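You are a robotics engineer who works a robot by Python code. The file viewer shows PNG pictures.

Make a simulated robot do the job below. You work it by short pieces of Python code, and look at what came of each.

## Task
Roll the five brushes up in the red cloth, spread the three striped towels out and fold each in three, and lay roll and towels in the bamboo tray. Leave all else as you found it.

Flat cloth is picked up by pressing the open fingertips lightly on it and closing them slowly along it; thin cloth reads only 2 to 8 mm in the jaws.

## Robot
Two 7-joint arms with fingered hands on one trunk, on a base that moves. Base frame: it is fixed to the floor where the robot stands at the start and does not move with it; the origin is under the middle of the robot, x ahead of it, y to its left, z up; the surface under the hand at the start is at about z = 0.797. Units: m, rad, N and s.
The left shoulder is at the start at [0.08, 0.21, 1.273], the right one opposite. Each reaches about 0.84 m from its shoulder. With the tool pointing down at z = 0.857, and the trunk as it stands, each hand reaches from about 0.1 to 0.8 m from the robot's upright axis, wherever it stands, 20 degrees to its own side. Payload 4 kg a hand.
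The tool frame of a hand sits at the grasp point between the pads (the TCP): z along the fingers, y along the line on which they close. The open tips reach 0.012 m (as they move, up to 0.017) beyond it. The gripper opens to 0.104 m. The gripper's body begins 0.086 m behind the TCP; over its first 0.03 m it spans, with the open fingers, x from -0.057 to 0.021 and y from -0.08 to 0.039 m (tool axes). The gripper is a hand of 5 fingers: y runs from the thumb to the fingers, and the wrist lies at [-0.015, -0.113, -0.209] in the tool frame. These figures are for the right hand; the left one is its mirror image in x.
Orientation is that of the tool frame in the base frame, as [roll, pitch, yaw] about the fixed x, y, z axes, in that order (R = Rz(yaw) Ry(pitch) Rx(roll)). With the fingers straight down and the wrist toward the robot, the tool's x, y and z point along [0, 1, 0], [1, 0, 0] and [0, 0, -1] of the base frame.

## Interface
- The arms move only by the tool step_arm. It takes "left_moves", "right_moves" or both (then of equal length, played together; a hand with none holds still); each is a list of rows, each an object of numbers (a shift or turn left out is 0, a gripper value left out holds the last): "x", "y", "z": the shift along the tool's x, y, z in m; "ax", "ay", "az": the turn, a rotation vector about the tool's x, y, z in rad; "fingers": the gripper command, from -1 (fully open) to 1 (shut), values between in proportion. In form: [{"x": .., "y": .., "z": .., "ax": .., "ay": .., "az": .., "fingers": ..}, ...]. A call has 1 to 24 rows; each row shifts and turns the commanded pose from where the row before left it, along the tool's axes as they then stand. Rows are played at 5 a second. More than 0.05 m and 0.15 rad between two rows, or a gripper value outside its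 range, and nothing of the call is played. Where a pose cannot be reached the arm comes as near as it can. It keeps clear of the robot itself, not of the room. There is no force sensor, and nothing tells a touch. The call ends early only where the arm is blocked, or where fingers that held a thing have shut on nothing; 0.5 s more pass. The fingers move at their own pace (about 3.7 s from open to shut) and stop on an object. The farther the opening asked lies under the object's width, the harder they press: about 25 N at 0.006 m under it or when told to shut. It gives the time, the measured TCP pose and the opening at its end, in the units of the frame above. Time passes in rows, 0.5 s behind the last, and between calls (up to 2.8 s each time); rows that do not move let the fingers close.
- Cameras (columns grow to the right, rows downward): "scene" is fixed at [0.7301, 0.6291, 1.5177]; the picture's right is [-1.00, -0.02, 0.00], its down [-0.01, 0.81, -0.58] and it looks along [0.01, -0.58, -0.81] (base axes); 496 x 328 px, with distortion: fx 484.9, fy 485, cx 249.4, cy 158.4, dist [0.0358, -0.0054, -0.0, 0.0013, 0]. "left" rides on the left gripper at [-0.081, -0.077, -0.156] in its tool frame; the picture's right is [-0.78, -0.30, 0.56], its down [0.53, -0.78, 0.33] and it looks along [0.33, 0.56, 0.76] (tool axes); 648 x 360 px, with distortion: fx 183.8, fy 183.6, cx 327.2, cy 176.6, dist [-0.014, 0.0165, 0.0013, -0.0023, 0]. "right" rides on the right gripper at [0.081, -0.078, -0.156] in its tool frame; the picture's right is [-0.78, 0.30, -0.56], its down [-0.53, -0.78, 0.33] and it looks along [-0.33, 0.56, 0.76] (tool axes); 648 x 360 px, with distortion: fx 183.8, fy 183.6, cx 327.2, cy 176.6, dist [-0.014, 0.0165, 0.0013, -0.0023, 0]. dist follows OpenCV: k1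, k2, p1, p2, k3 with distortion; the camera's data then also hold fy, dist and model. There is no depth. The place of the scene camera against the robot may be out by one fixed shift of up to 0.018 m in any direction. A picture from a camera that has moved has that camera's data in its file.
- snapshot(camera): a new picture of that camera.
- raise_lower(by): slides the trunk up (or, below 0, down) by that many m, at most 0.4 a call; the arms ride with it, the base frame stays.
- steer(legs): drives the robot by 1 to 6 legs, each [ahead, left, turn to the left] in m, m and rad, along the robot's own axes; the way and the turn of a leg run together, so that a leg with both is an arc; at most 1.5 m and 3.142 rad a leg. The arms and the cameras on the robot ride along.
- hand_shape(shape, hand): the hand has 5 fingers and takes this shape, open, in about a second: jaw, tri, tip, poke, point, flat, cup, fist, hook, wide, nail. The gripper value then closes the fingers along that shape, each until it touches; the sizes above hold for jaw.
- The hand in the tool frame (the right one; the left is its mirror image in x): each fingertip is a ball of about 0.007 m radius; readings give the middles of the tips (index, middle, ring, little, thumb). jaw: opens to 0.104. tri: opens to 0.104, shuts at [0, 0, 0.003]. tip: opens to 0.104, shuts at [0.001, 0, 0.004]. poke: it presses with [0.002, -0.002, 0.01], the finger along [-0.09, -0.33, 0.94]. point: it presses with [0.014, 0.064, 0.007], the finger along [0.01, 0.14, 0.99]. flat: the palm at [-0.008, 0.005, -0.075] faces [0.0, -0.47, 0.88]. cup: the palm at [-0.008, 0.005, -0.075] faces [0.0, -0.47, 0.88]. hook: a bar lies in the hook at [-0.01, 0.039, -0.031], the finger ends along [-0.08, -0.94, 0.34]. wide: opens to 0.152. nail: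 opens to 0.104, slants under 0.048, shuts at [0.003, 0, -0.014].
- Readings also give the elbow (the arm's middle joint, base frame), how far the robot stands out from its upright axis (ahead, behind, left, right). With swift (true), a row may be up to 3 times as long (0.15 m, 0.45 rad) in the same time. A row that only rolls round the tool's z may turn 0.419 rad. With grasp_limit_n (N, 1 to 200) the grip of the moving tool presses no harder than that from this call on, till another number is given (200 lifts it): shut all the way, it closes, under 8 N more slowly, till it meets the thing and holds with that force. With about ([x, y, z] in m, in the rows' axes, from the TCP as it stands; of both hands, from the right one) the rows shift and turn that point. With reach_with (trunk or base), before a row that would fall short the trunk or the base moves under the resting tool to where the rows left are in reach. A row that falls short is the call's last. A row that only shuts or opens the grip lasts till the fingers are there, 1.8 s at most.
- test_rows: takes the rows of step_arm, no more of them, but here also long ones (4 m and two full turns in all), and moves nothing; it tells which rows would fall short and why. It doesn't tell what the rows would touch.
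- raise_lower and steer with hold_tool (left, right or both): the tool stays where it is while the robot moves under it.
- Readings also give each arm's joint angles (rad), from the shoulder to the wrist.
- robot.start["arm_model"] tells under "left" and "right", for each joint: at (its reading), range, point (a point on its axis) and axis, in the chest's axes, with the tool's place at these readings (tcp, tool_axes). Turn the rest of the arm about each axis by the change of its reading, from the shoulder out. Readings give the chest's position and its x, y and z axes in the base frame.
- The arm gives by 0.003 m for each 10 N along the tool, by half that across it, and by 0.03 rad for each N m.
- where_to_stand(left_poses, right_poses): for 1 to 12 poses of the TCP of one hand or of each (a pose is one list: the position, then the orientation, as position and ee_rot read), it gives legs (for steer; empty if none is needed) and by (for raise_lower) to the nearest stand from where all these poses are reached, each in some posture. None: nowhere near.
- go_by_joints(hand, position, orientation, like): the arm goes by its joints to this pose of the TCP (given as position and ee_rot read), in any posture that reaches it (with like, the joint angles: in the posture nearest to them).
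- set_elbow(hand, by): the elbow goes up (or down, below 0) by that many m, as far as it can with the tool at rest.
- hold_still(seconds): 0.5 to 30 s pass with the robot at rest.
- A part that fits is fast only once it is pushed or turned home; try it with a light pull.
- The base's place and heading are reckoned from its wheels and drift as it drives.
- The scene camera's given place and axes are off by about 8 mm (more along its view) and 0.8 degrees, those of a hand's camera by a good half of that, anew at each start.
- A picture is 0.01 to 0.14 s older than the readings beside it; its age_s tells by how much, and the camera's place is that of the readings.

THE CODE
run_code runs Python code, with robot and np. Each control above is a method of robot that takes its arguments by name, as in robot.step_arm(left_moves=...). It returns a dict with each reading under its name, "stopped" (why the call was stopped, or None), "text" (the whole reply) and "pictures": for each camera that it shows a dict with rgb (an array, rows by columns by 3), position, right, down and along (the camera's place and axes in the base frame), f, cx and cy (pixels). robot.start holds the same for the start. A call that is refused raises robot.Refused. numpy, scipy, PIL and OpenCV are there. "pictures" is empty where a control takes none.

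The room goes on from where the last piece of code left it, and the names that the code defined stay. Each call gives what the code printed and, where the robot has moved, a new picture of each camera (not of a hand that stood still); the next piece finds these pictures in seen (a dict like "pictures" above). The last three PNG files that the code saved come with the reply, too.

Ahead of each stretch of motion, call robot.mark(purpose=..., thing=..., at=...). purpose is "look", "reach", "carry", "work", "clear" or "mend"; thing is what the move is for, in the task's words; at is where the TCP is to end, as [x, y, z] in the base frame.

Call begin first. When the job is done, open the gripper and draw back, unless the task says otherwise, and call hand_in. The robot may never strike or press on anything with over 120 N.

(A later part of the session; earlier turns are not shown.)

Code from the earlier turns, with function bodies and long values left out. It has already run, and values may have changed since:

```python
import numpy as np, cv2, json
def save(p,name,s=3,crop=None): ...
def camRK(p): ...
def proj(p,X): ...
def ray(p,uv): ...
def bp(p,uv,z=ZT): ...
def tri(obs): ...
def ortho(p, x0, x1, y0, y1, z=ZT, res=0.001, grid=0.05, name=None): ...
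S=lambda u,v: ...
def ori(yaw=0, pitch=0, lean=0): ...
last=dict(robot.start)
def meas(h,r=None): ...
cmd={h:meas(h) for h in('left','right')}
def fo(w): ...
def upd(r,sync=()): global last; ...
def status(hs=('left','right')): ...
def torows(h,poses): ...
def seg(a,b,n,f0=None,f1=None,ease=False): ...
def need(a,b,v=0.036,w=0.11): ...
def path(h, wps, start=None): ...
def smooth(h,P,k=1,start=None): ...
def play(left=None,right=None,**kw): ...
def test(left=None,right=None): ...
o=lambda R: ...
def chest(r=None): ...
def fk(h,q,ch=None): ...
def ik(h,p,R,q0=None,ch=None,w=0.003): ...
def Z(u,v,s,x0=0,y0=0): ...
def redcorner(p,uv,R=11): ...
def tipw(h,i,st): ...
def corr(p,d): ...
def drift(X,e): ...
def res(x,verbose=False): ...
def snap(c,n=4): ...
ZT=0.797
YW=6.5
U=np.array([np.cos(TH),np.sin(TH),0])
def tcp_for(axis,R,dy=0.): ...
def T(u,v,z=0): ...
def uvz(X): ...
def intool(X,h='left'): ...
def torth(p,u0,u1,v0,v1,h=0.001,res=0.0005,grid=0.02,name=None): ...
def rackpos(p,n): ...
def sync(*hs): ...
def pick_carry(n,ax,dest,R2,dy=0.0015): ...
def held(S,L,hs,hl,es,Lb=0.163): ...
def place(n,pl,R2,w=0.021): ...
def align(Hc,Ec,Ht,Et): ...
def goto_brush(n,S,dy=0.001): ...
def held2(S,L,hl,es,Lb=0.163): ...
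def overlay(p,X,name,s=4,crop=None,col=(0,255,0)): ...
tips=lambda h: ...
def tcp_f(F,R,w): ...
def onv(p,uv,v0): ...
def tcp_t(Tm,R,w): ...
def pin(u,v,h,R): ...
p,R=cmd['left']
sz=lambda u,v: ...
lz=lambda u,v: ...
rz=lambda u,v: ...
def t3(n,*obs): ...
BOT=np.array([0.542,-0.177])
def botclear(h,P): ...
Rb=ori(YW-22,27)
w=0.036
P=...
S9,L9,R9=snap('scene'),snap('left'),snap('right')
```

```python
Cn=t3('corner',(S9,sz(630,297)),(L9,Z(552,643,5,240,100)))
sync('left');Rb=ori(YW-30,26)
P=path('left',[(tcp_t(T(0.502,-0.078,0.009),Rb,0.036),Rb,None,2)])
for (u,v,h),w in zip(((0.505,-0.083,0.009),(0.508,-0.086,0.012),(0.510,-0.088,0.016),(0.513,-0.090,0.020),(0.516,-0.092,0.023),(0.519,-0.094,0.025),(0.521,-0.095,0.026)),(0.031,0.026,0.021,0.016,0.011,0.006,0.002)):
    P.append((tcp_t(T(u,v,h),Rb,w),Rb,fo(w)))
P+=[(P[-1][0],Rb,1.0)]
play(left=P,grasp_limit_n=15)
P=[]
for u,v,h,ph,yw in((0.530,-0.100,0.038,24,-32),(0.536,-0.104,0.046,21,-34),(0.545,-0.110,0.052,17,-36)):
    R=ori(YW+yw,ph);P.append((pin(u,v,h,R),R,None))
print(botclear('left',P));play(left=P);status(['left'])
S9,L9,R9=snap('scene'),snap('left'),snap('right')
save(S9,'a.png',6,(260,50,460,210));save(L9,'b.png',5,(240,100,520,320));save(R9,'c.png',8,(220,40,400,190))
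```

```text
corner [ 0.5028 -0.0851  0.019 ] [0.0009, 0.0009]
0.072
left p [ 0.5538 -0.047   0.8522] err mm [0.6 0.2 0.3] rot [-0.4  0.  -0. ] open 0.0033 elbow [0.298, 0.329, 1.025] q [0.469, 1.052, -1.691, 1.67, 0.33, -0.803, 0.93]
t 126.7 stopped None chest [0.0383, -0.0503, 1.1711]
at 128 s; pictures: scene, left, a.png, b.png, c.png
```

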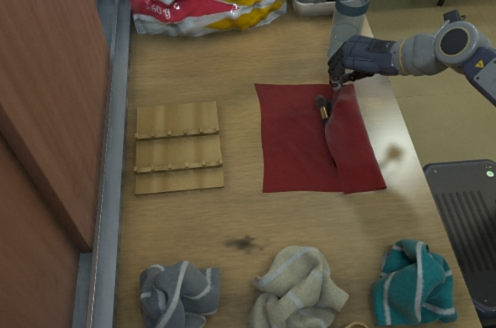

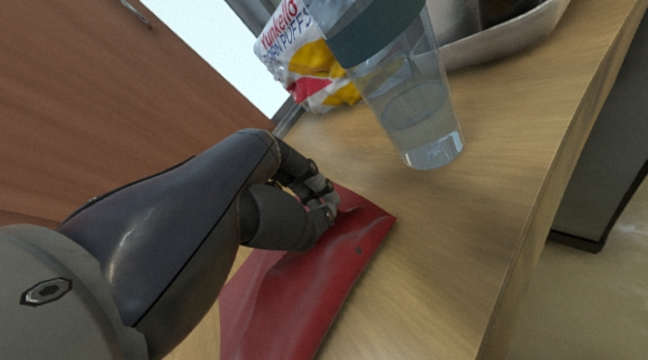

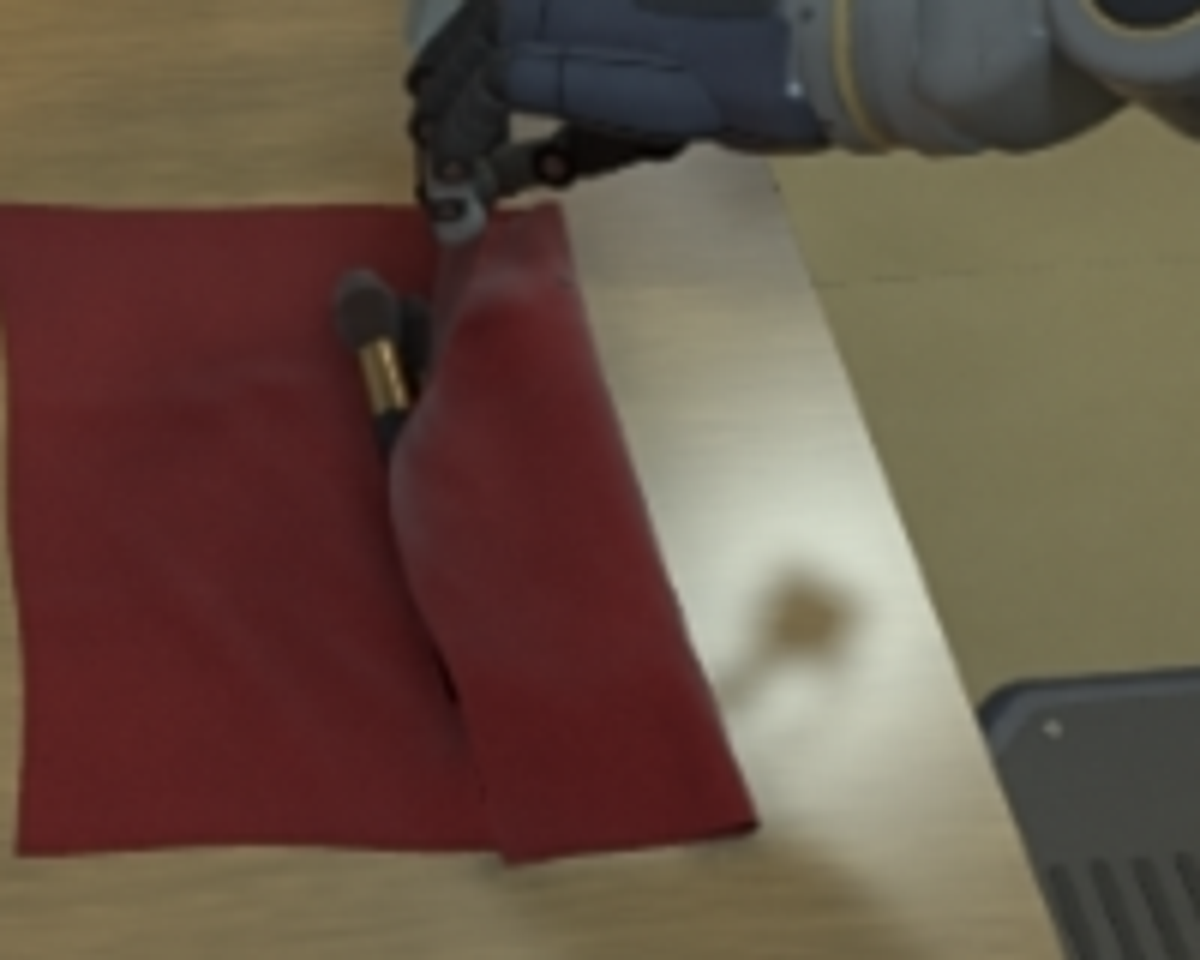

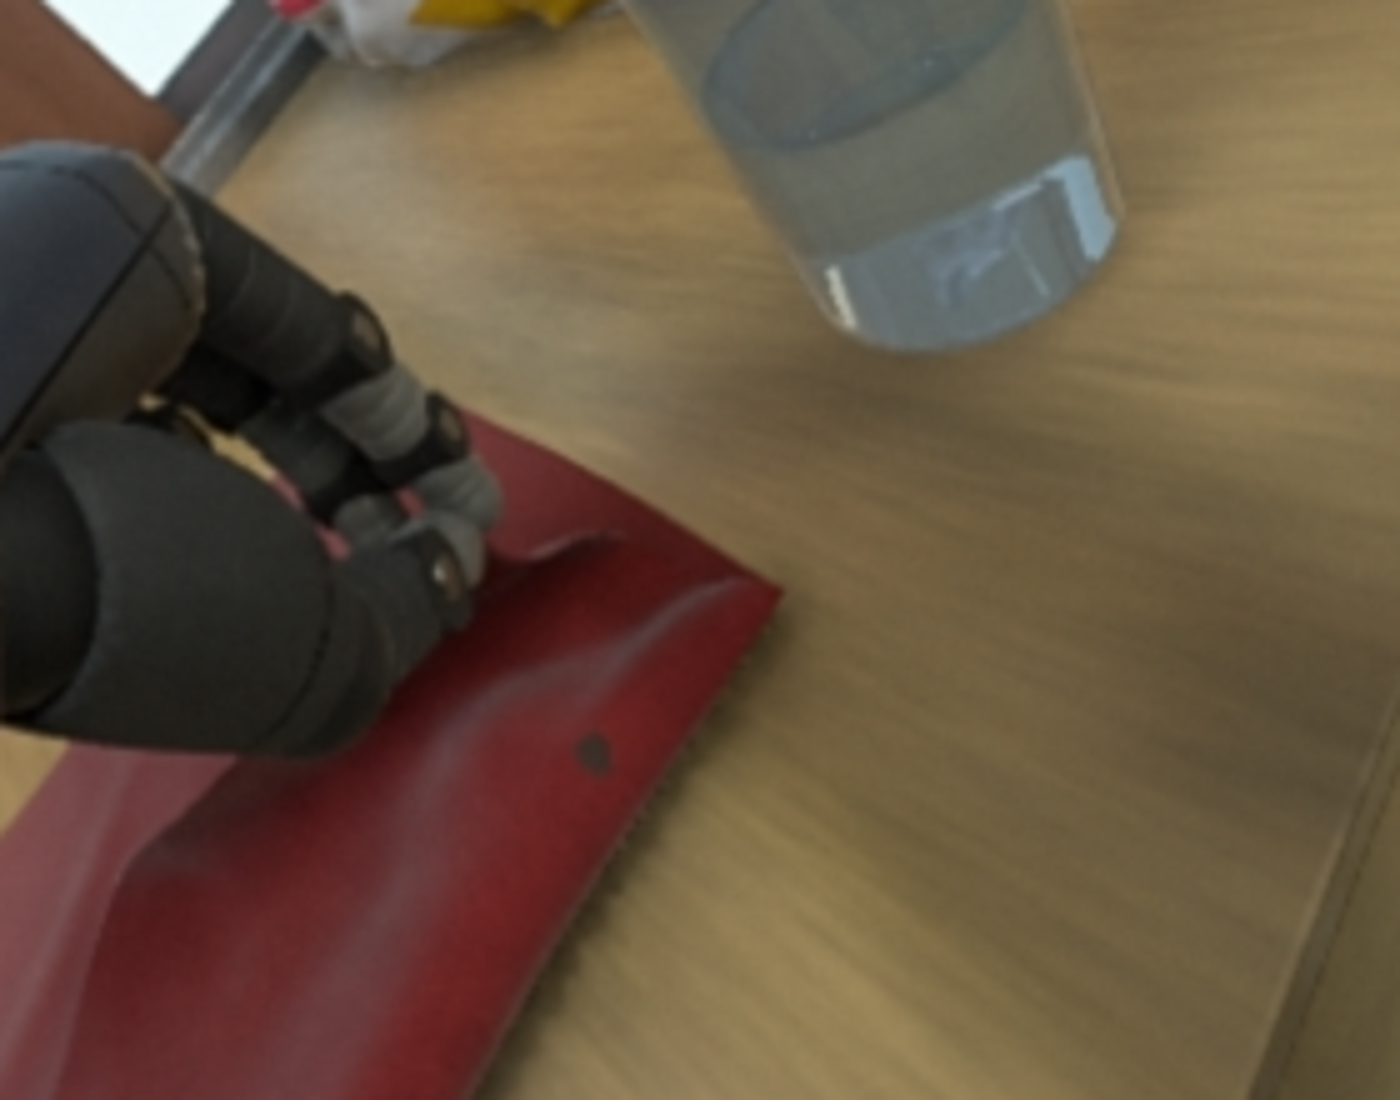

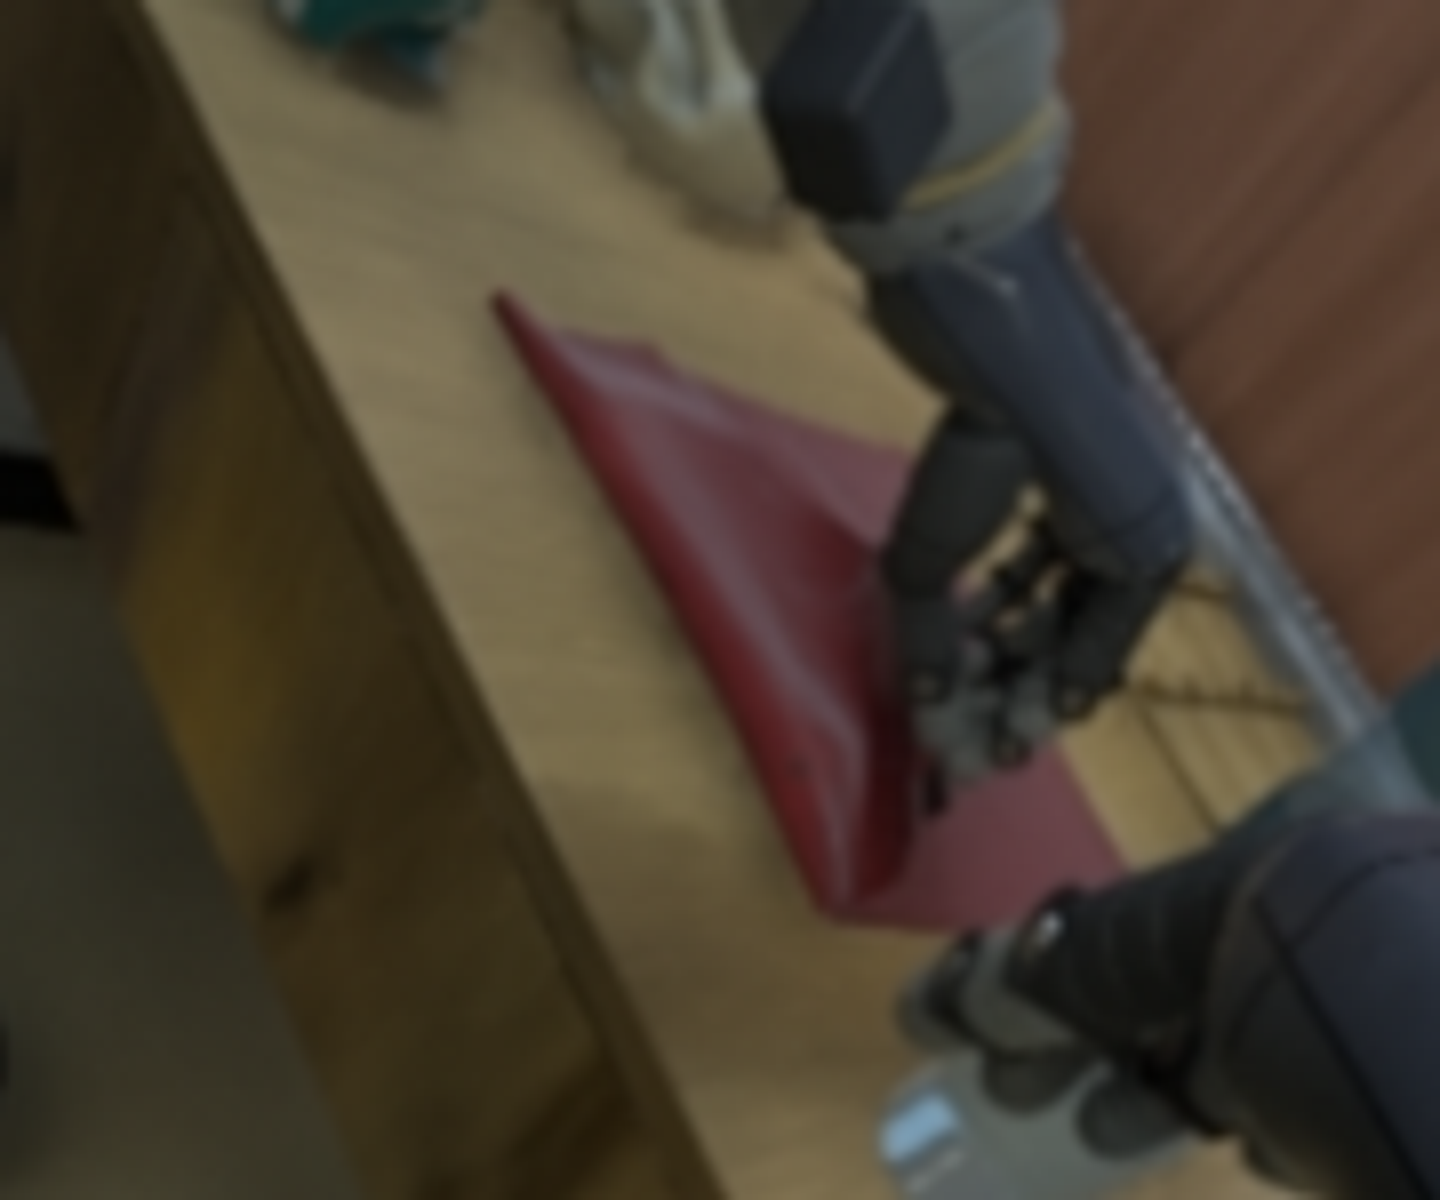

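```python
sync('left');P=[]
for u,v,h,ph,yw in((0.558,-0.116,0.052,13,-38),(0.571,-0.121,0.048,9,-40),(0.583,-0.125,0.040,5,-42),(0.593,-0.128,0.030,2,-44),(0.600,-0.130,0.020,0,-45)):
    R=ori(YW+yw,ph);P.append((pin(u,v,h,R),R,None))
robot.mark(purpose="mend",thing="red cloth",at=P[-1][0].tolist())
p,R=P[-1][:2]
P2=[(p,R,fo(0.01)),(p+U*0.002,R,fo(0.018)),(p+U*0.006+[0,0,0.006],R,fo(0.024)),(p+U*0.010+[0,0,0.02],R,None)]
P2+=seg((P2[-1][0],R),(T(0.56,-0.03,0.075),ori(YW-5,8)),6,fo(0.03),fo(0.075))
print(botclear('left',P+P2));play(left=P)
robot.mark(purpose="clear",thing="red cloth",at=P2[-1][0].tolist());play(left=P2);status(['left'])
S9,L9,R9=snap('scene'),snap('left'),snap('right')
save(S9,'a.png',6,(260,50,460,210));save(L9,'b.png',4,(220,60,560,360));save(R9,'c.png',8,(220,40,400,190))
```

```text
0.049
left p [0.5597 0.0335 0.8727] err mm [-0.1 -0.1  0.7] rot [ 0.  -0.1  0.1] open 0.0744 elbow [0.328, 0.332, 1.087] q [0.421, 1.278, -1.714, 1.712, 0.483, -1.267, 1.4]
t 132.7 stopped None chest [0.0384, -0.0503, 1.1711]
at 133 s; pictures: scene, left, a.png, b.png, c.png
```

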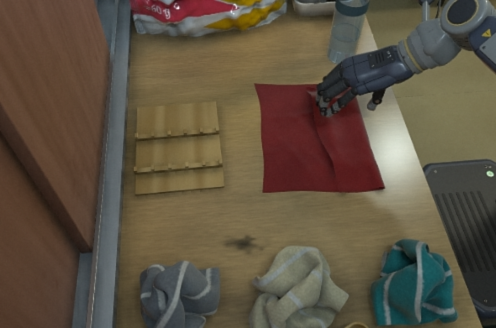

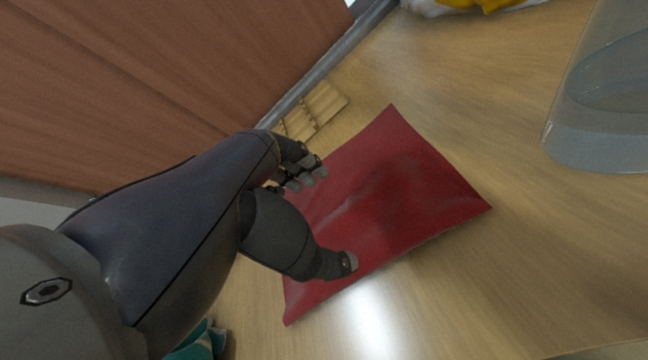

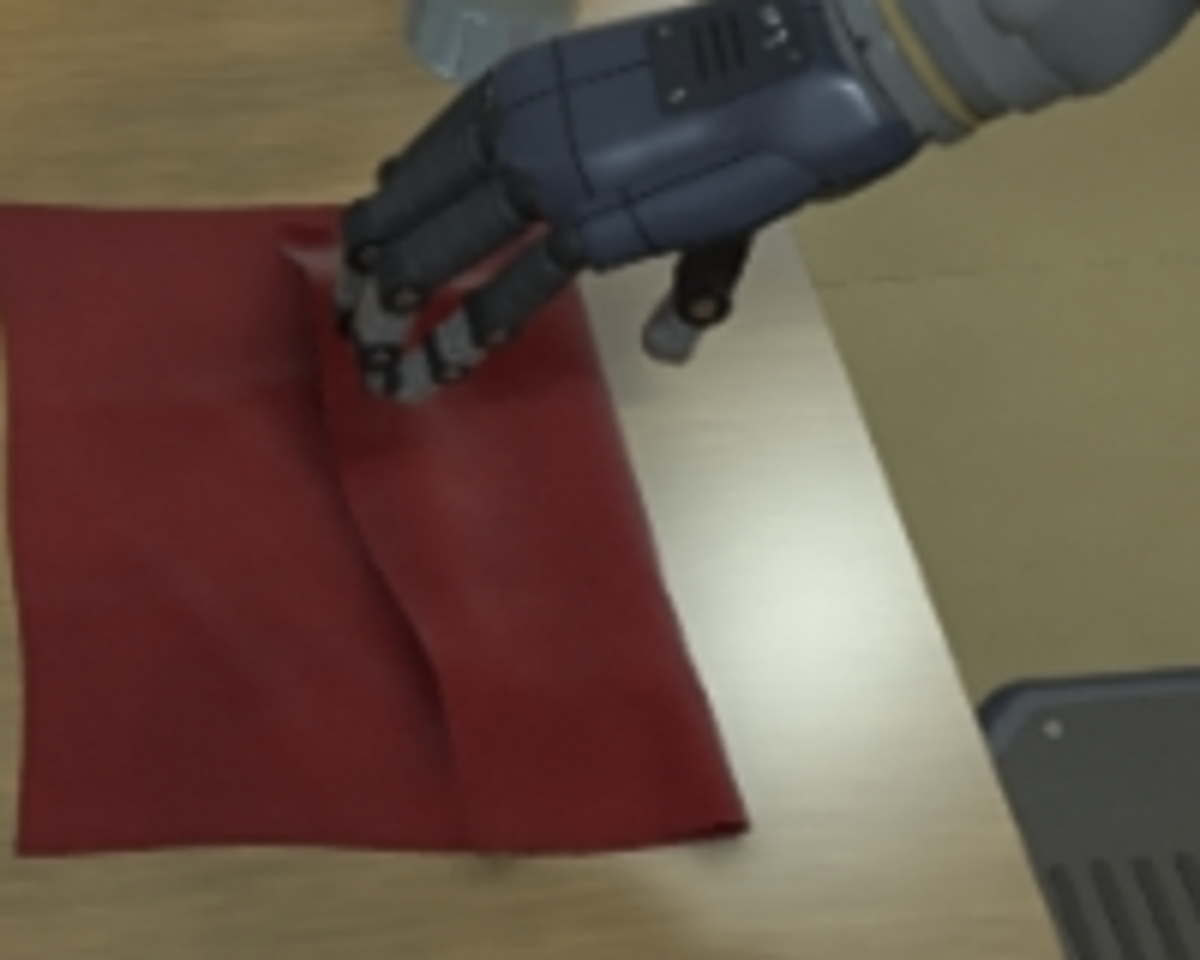

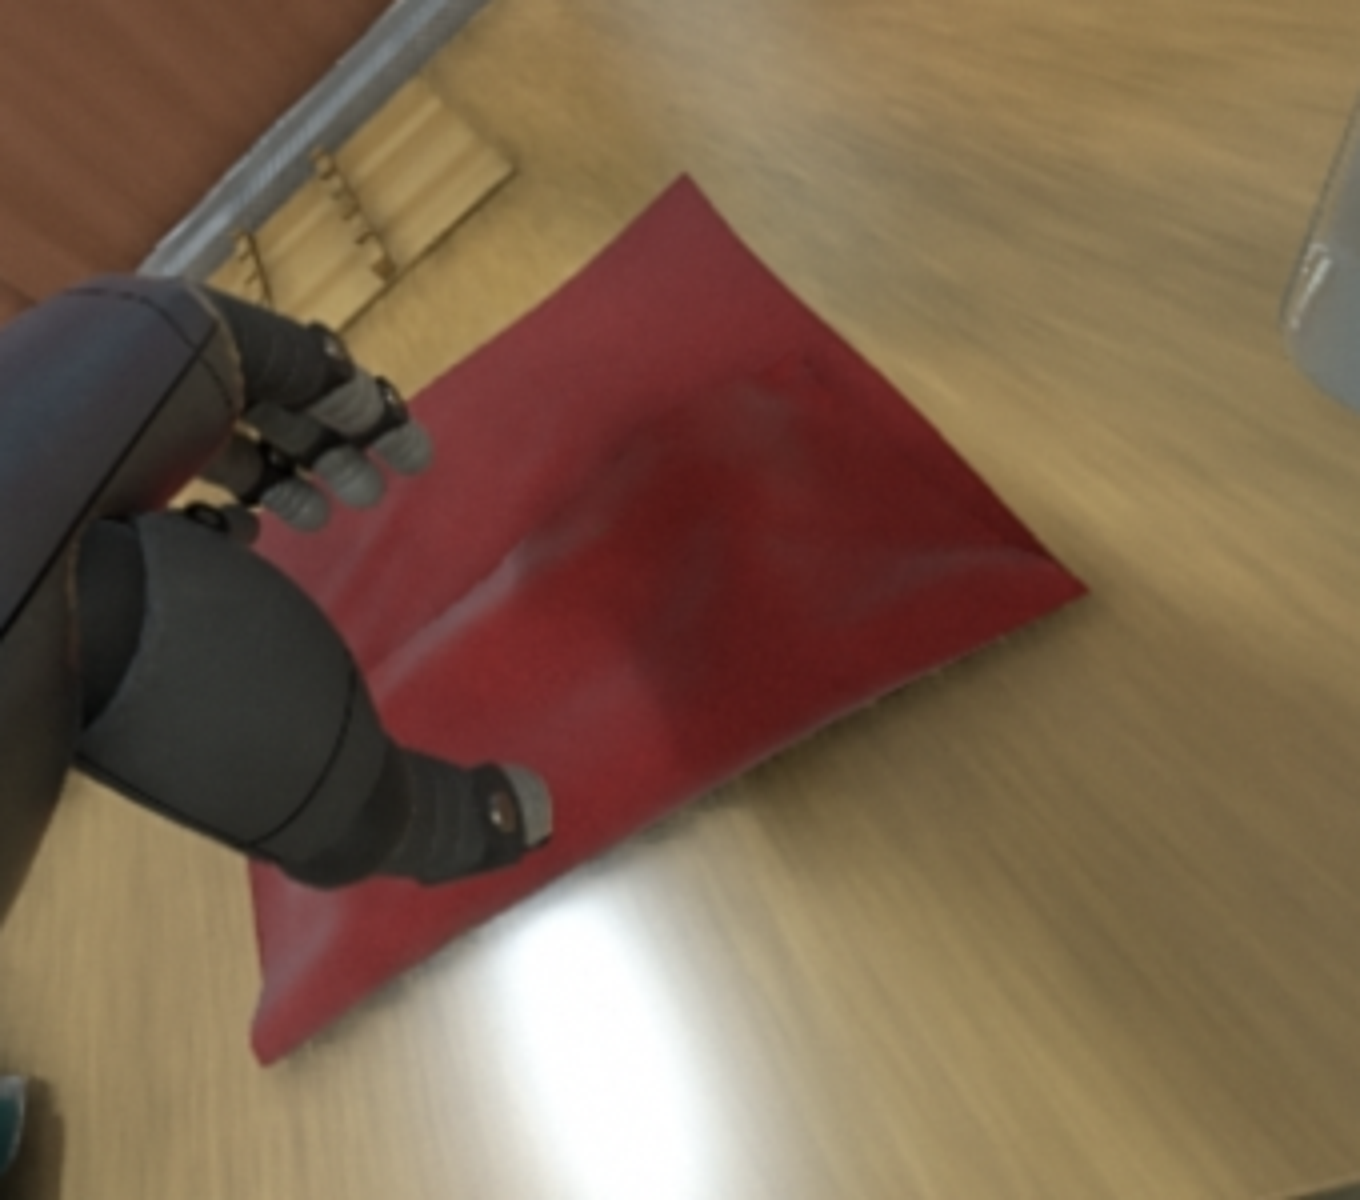

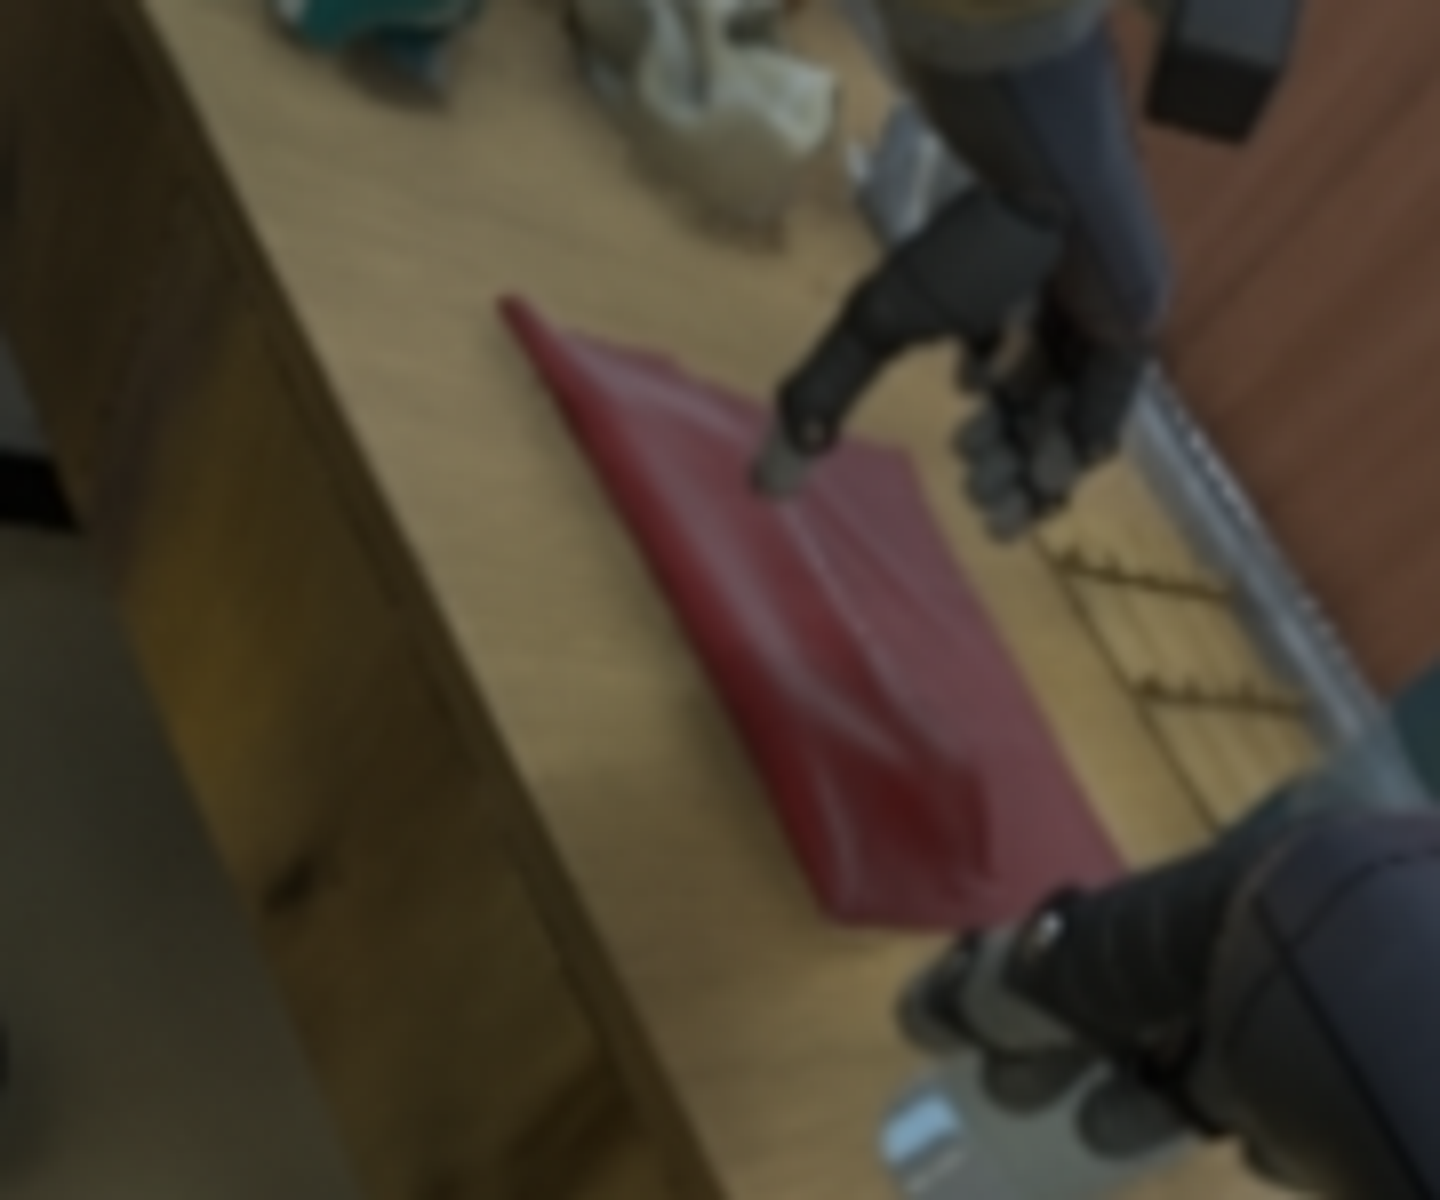

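```python
print(uvz(bp(S9,[sz(285,245),sz(322,380),sz(345,495),sz(430,660),sz(470,845)],ZT+0.01)))
sync('left');Rb=ori(YW,1);v1=-0.026
robot.mark(purpose="work",thing="brushes in the red cloth",at=T(0.535,v1,0.014).tolist())
a=tcp_t(T(0.503,v1,0.0095),Rb,0.104)
P=path('left',[(a+[0,0,0.03],Rb,0.104,4),(a+[0,0,0.01],Rb,None,2),(a,Rb,None,2)])
for w in np.linspace(0.099,0.064,8): P.append((tcp_t(T(0.503+(0.104-w)*0.12,v1,0.0095),Rb,w),Rb,fo(w)))
play(left=P,grasp_limit_n=10);status(['left']);print(uvz(np.array(tips('left'))))
S9,L9,R9=snap('scene'),snap('left'),snap('right')
save(S9,'a.png',6,(260,50,460,210));save(L9,'b.png',4,(220,60,560,360));save(R9,'c.png',8,(220,40,400,190))
```

```text
[[ 0.6085 -0.127   0.01  ]
 [ 0.6064 -0.0675  0.01  ]
 [ 0.6074 -0.0203  0.01  ]
 [ 0.5932  0.0443  0.01  ]
 [ 0.5945  0.1094  0.01  ]]
left p [0.5473 0.0362 0.8097] err mm [ 0.3  0.  -0.5] rot [-0.   0.3 -0.2] open 0.054 elbow [0.328, 0.317, 1.061] q [0.375, 1.178, -1.761, 1.585, 0.499, -1.265, 1.445]
t 137.1 stopped None chest [0.0383, -0.0504, 1.1719]
[[ 0.5825 -0.0325  0.0094]
 [ 0.5824 -0.0148  0.0099]
 [ 0.58    0.0021  0.0127]
 [ 0.5784  0.0162  0.0255]
 [ 0.5124 -0.0259  0.0092]]
at 139 s; pictures: scene, left, a.png, b.png, c.png
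```

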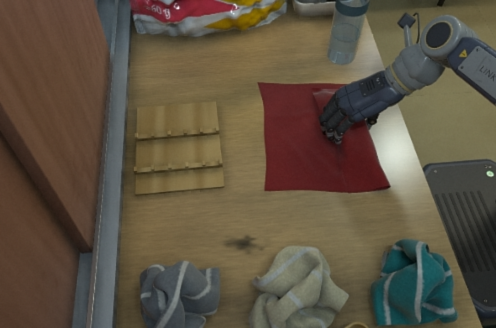

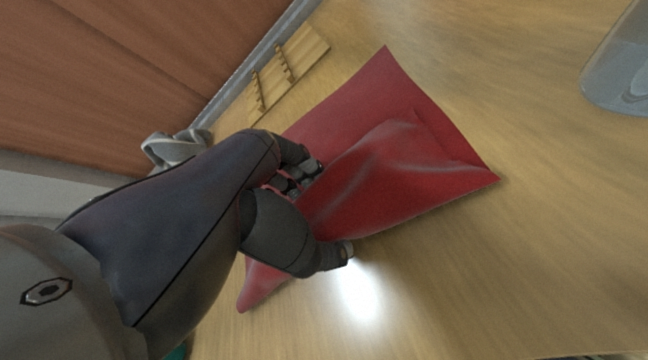

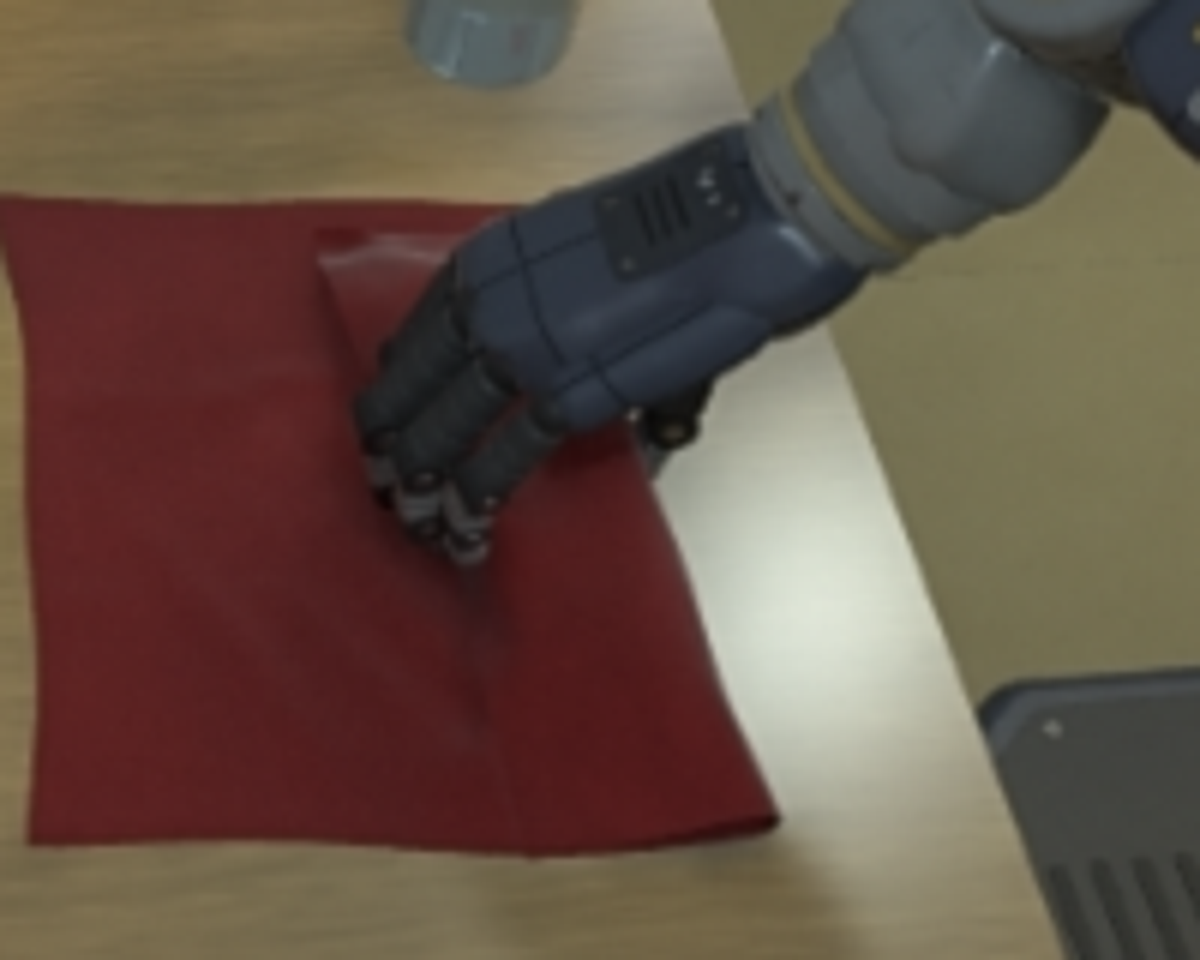

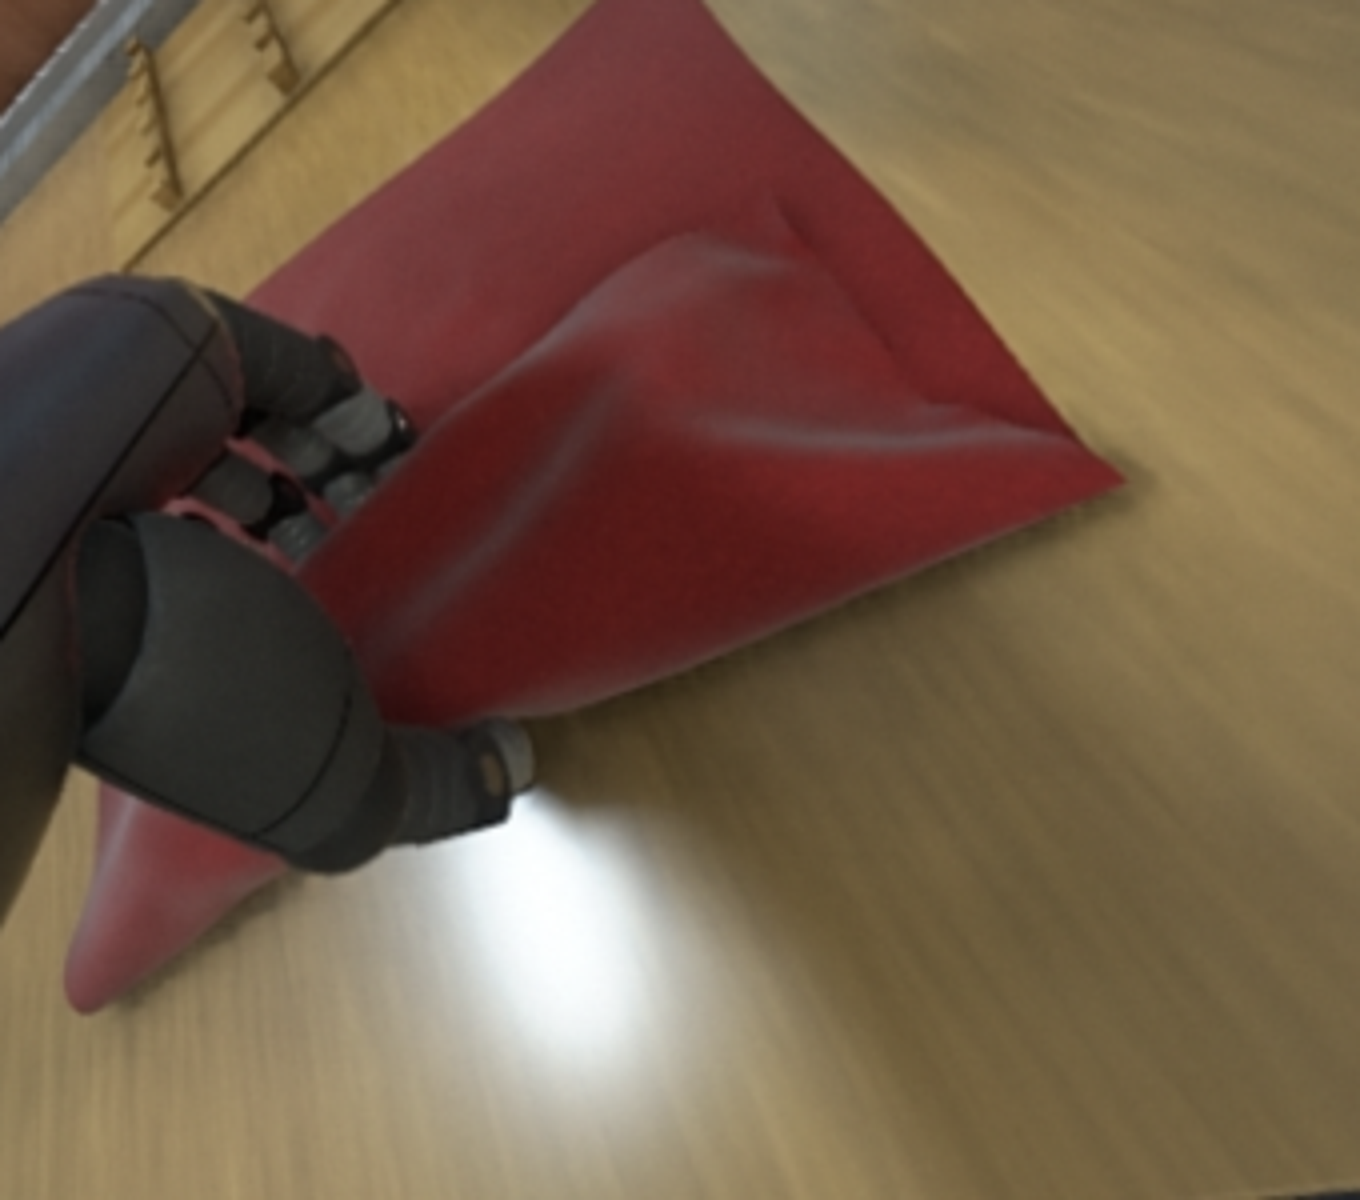

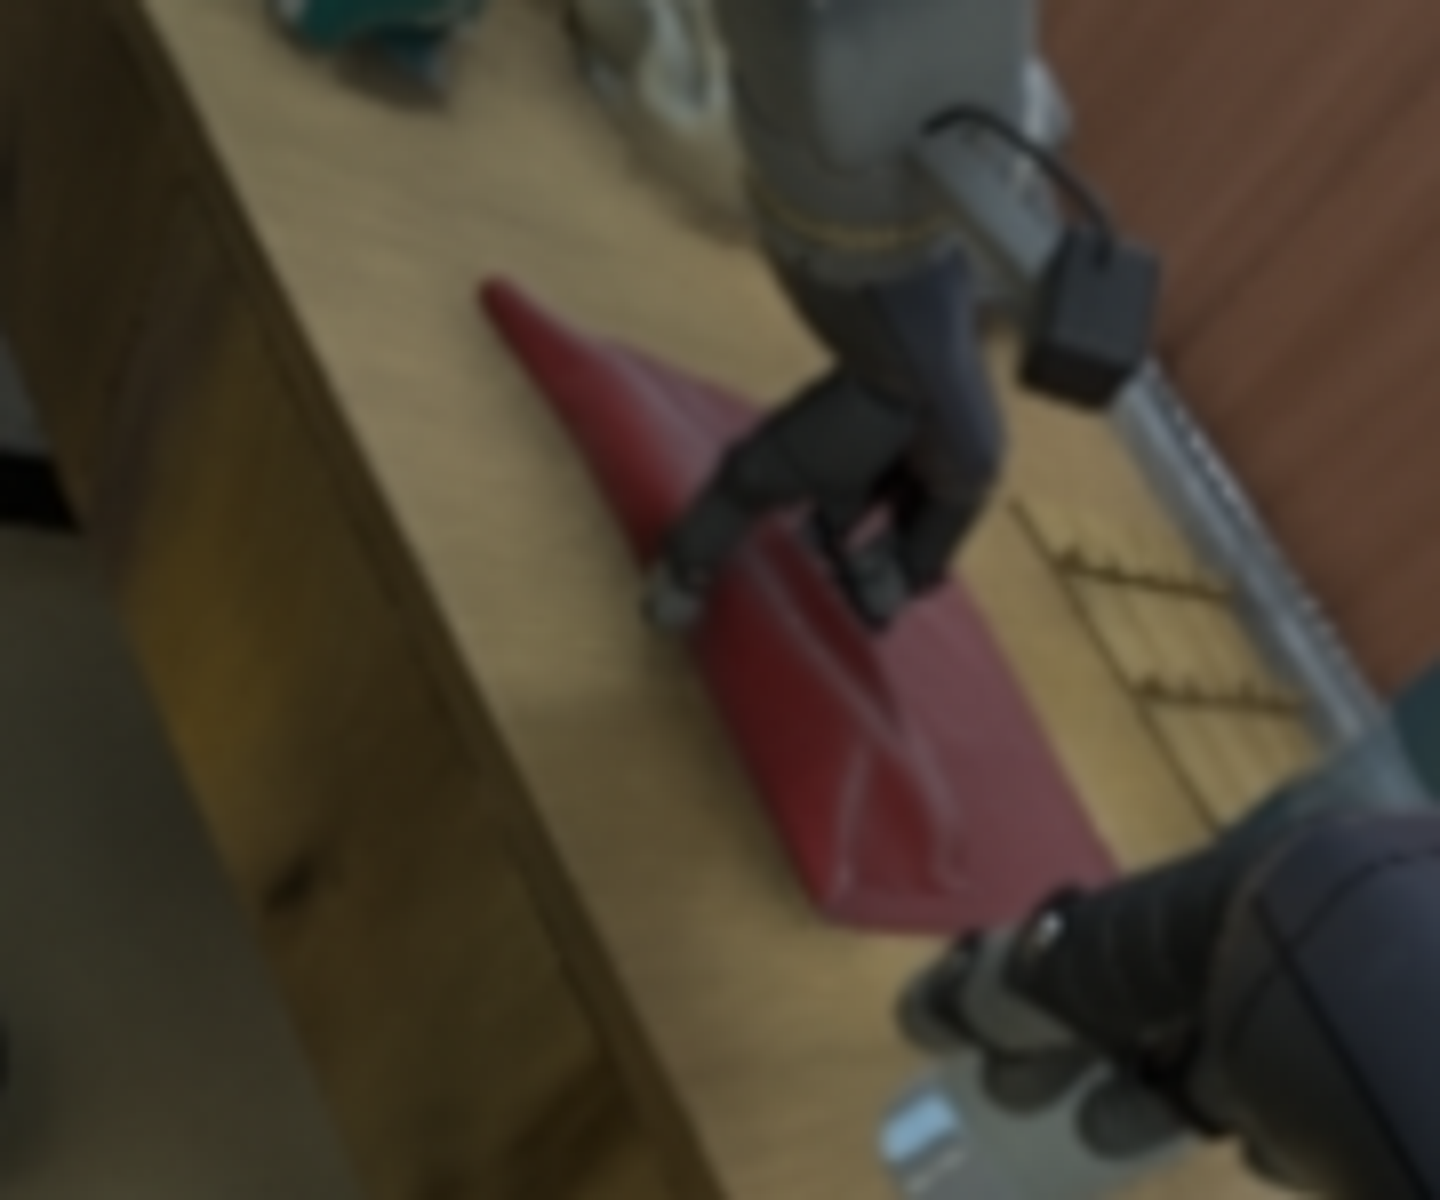

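```python
print(last['left_fingertips'])
sync('left');P=[]
for w in np.linspace(0.052,0.036,5): P.append((tcp_t(T(0.5125+(0.054-w)*0.15,v1,0.0098),Rb,w),Rb,fo(w)))
play(left=P);status(['left']);print(uvz(np.array(tips('left'))))
S9,L9,R9=snap('scene'),snap('left'),snap('right')
save(S9,'a.png',6,(260,50,460,210));save(L9,'b.png',4,(220,60,560,360));save(R9,'c.png',8,(220,40,400,190))
```

```text
[[-0.0067, 0.0345, 0.0039], [0.011, 0.0345, 0.0035], [0.028, 0.0322, 0.0007], [0.0421, 0.0309, -0.012], [0.0002, -0.0355, 0.0029]]
left p [0.5408 0.0361 0.813 ] err mm [0.4 0.7 2.8] rot [-0.  -0.2  0. ] open 0.0369 elbow [0.324, 0.321, 1.06] q [0.394, 1.175, -1.761, 1.618, 0.492, -1.271, 1.449]
t 142.9 stopped None chest [0.0377, -0.0505, 1.172]
[[ 0.5683 -0.0307  0.0125]
 [ 0.5676 -0.0139  0.0136]
 [ 0.5641  0.0023  0.0164]
 [ 0.5656  0.0174  0.0282]
 [ 0.5191 -0.0257  0.0132]]
at 144 s; pictures: scene, left, a.png, b.png, c.png
```

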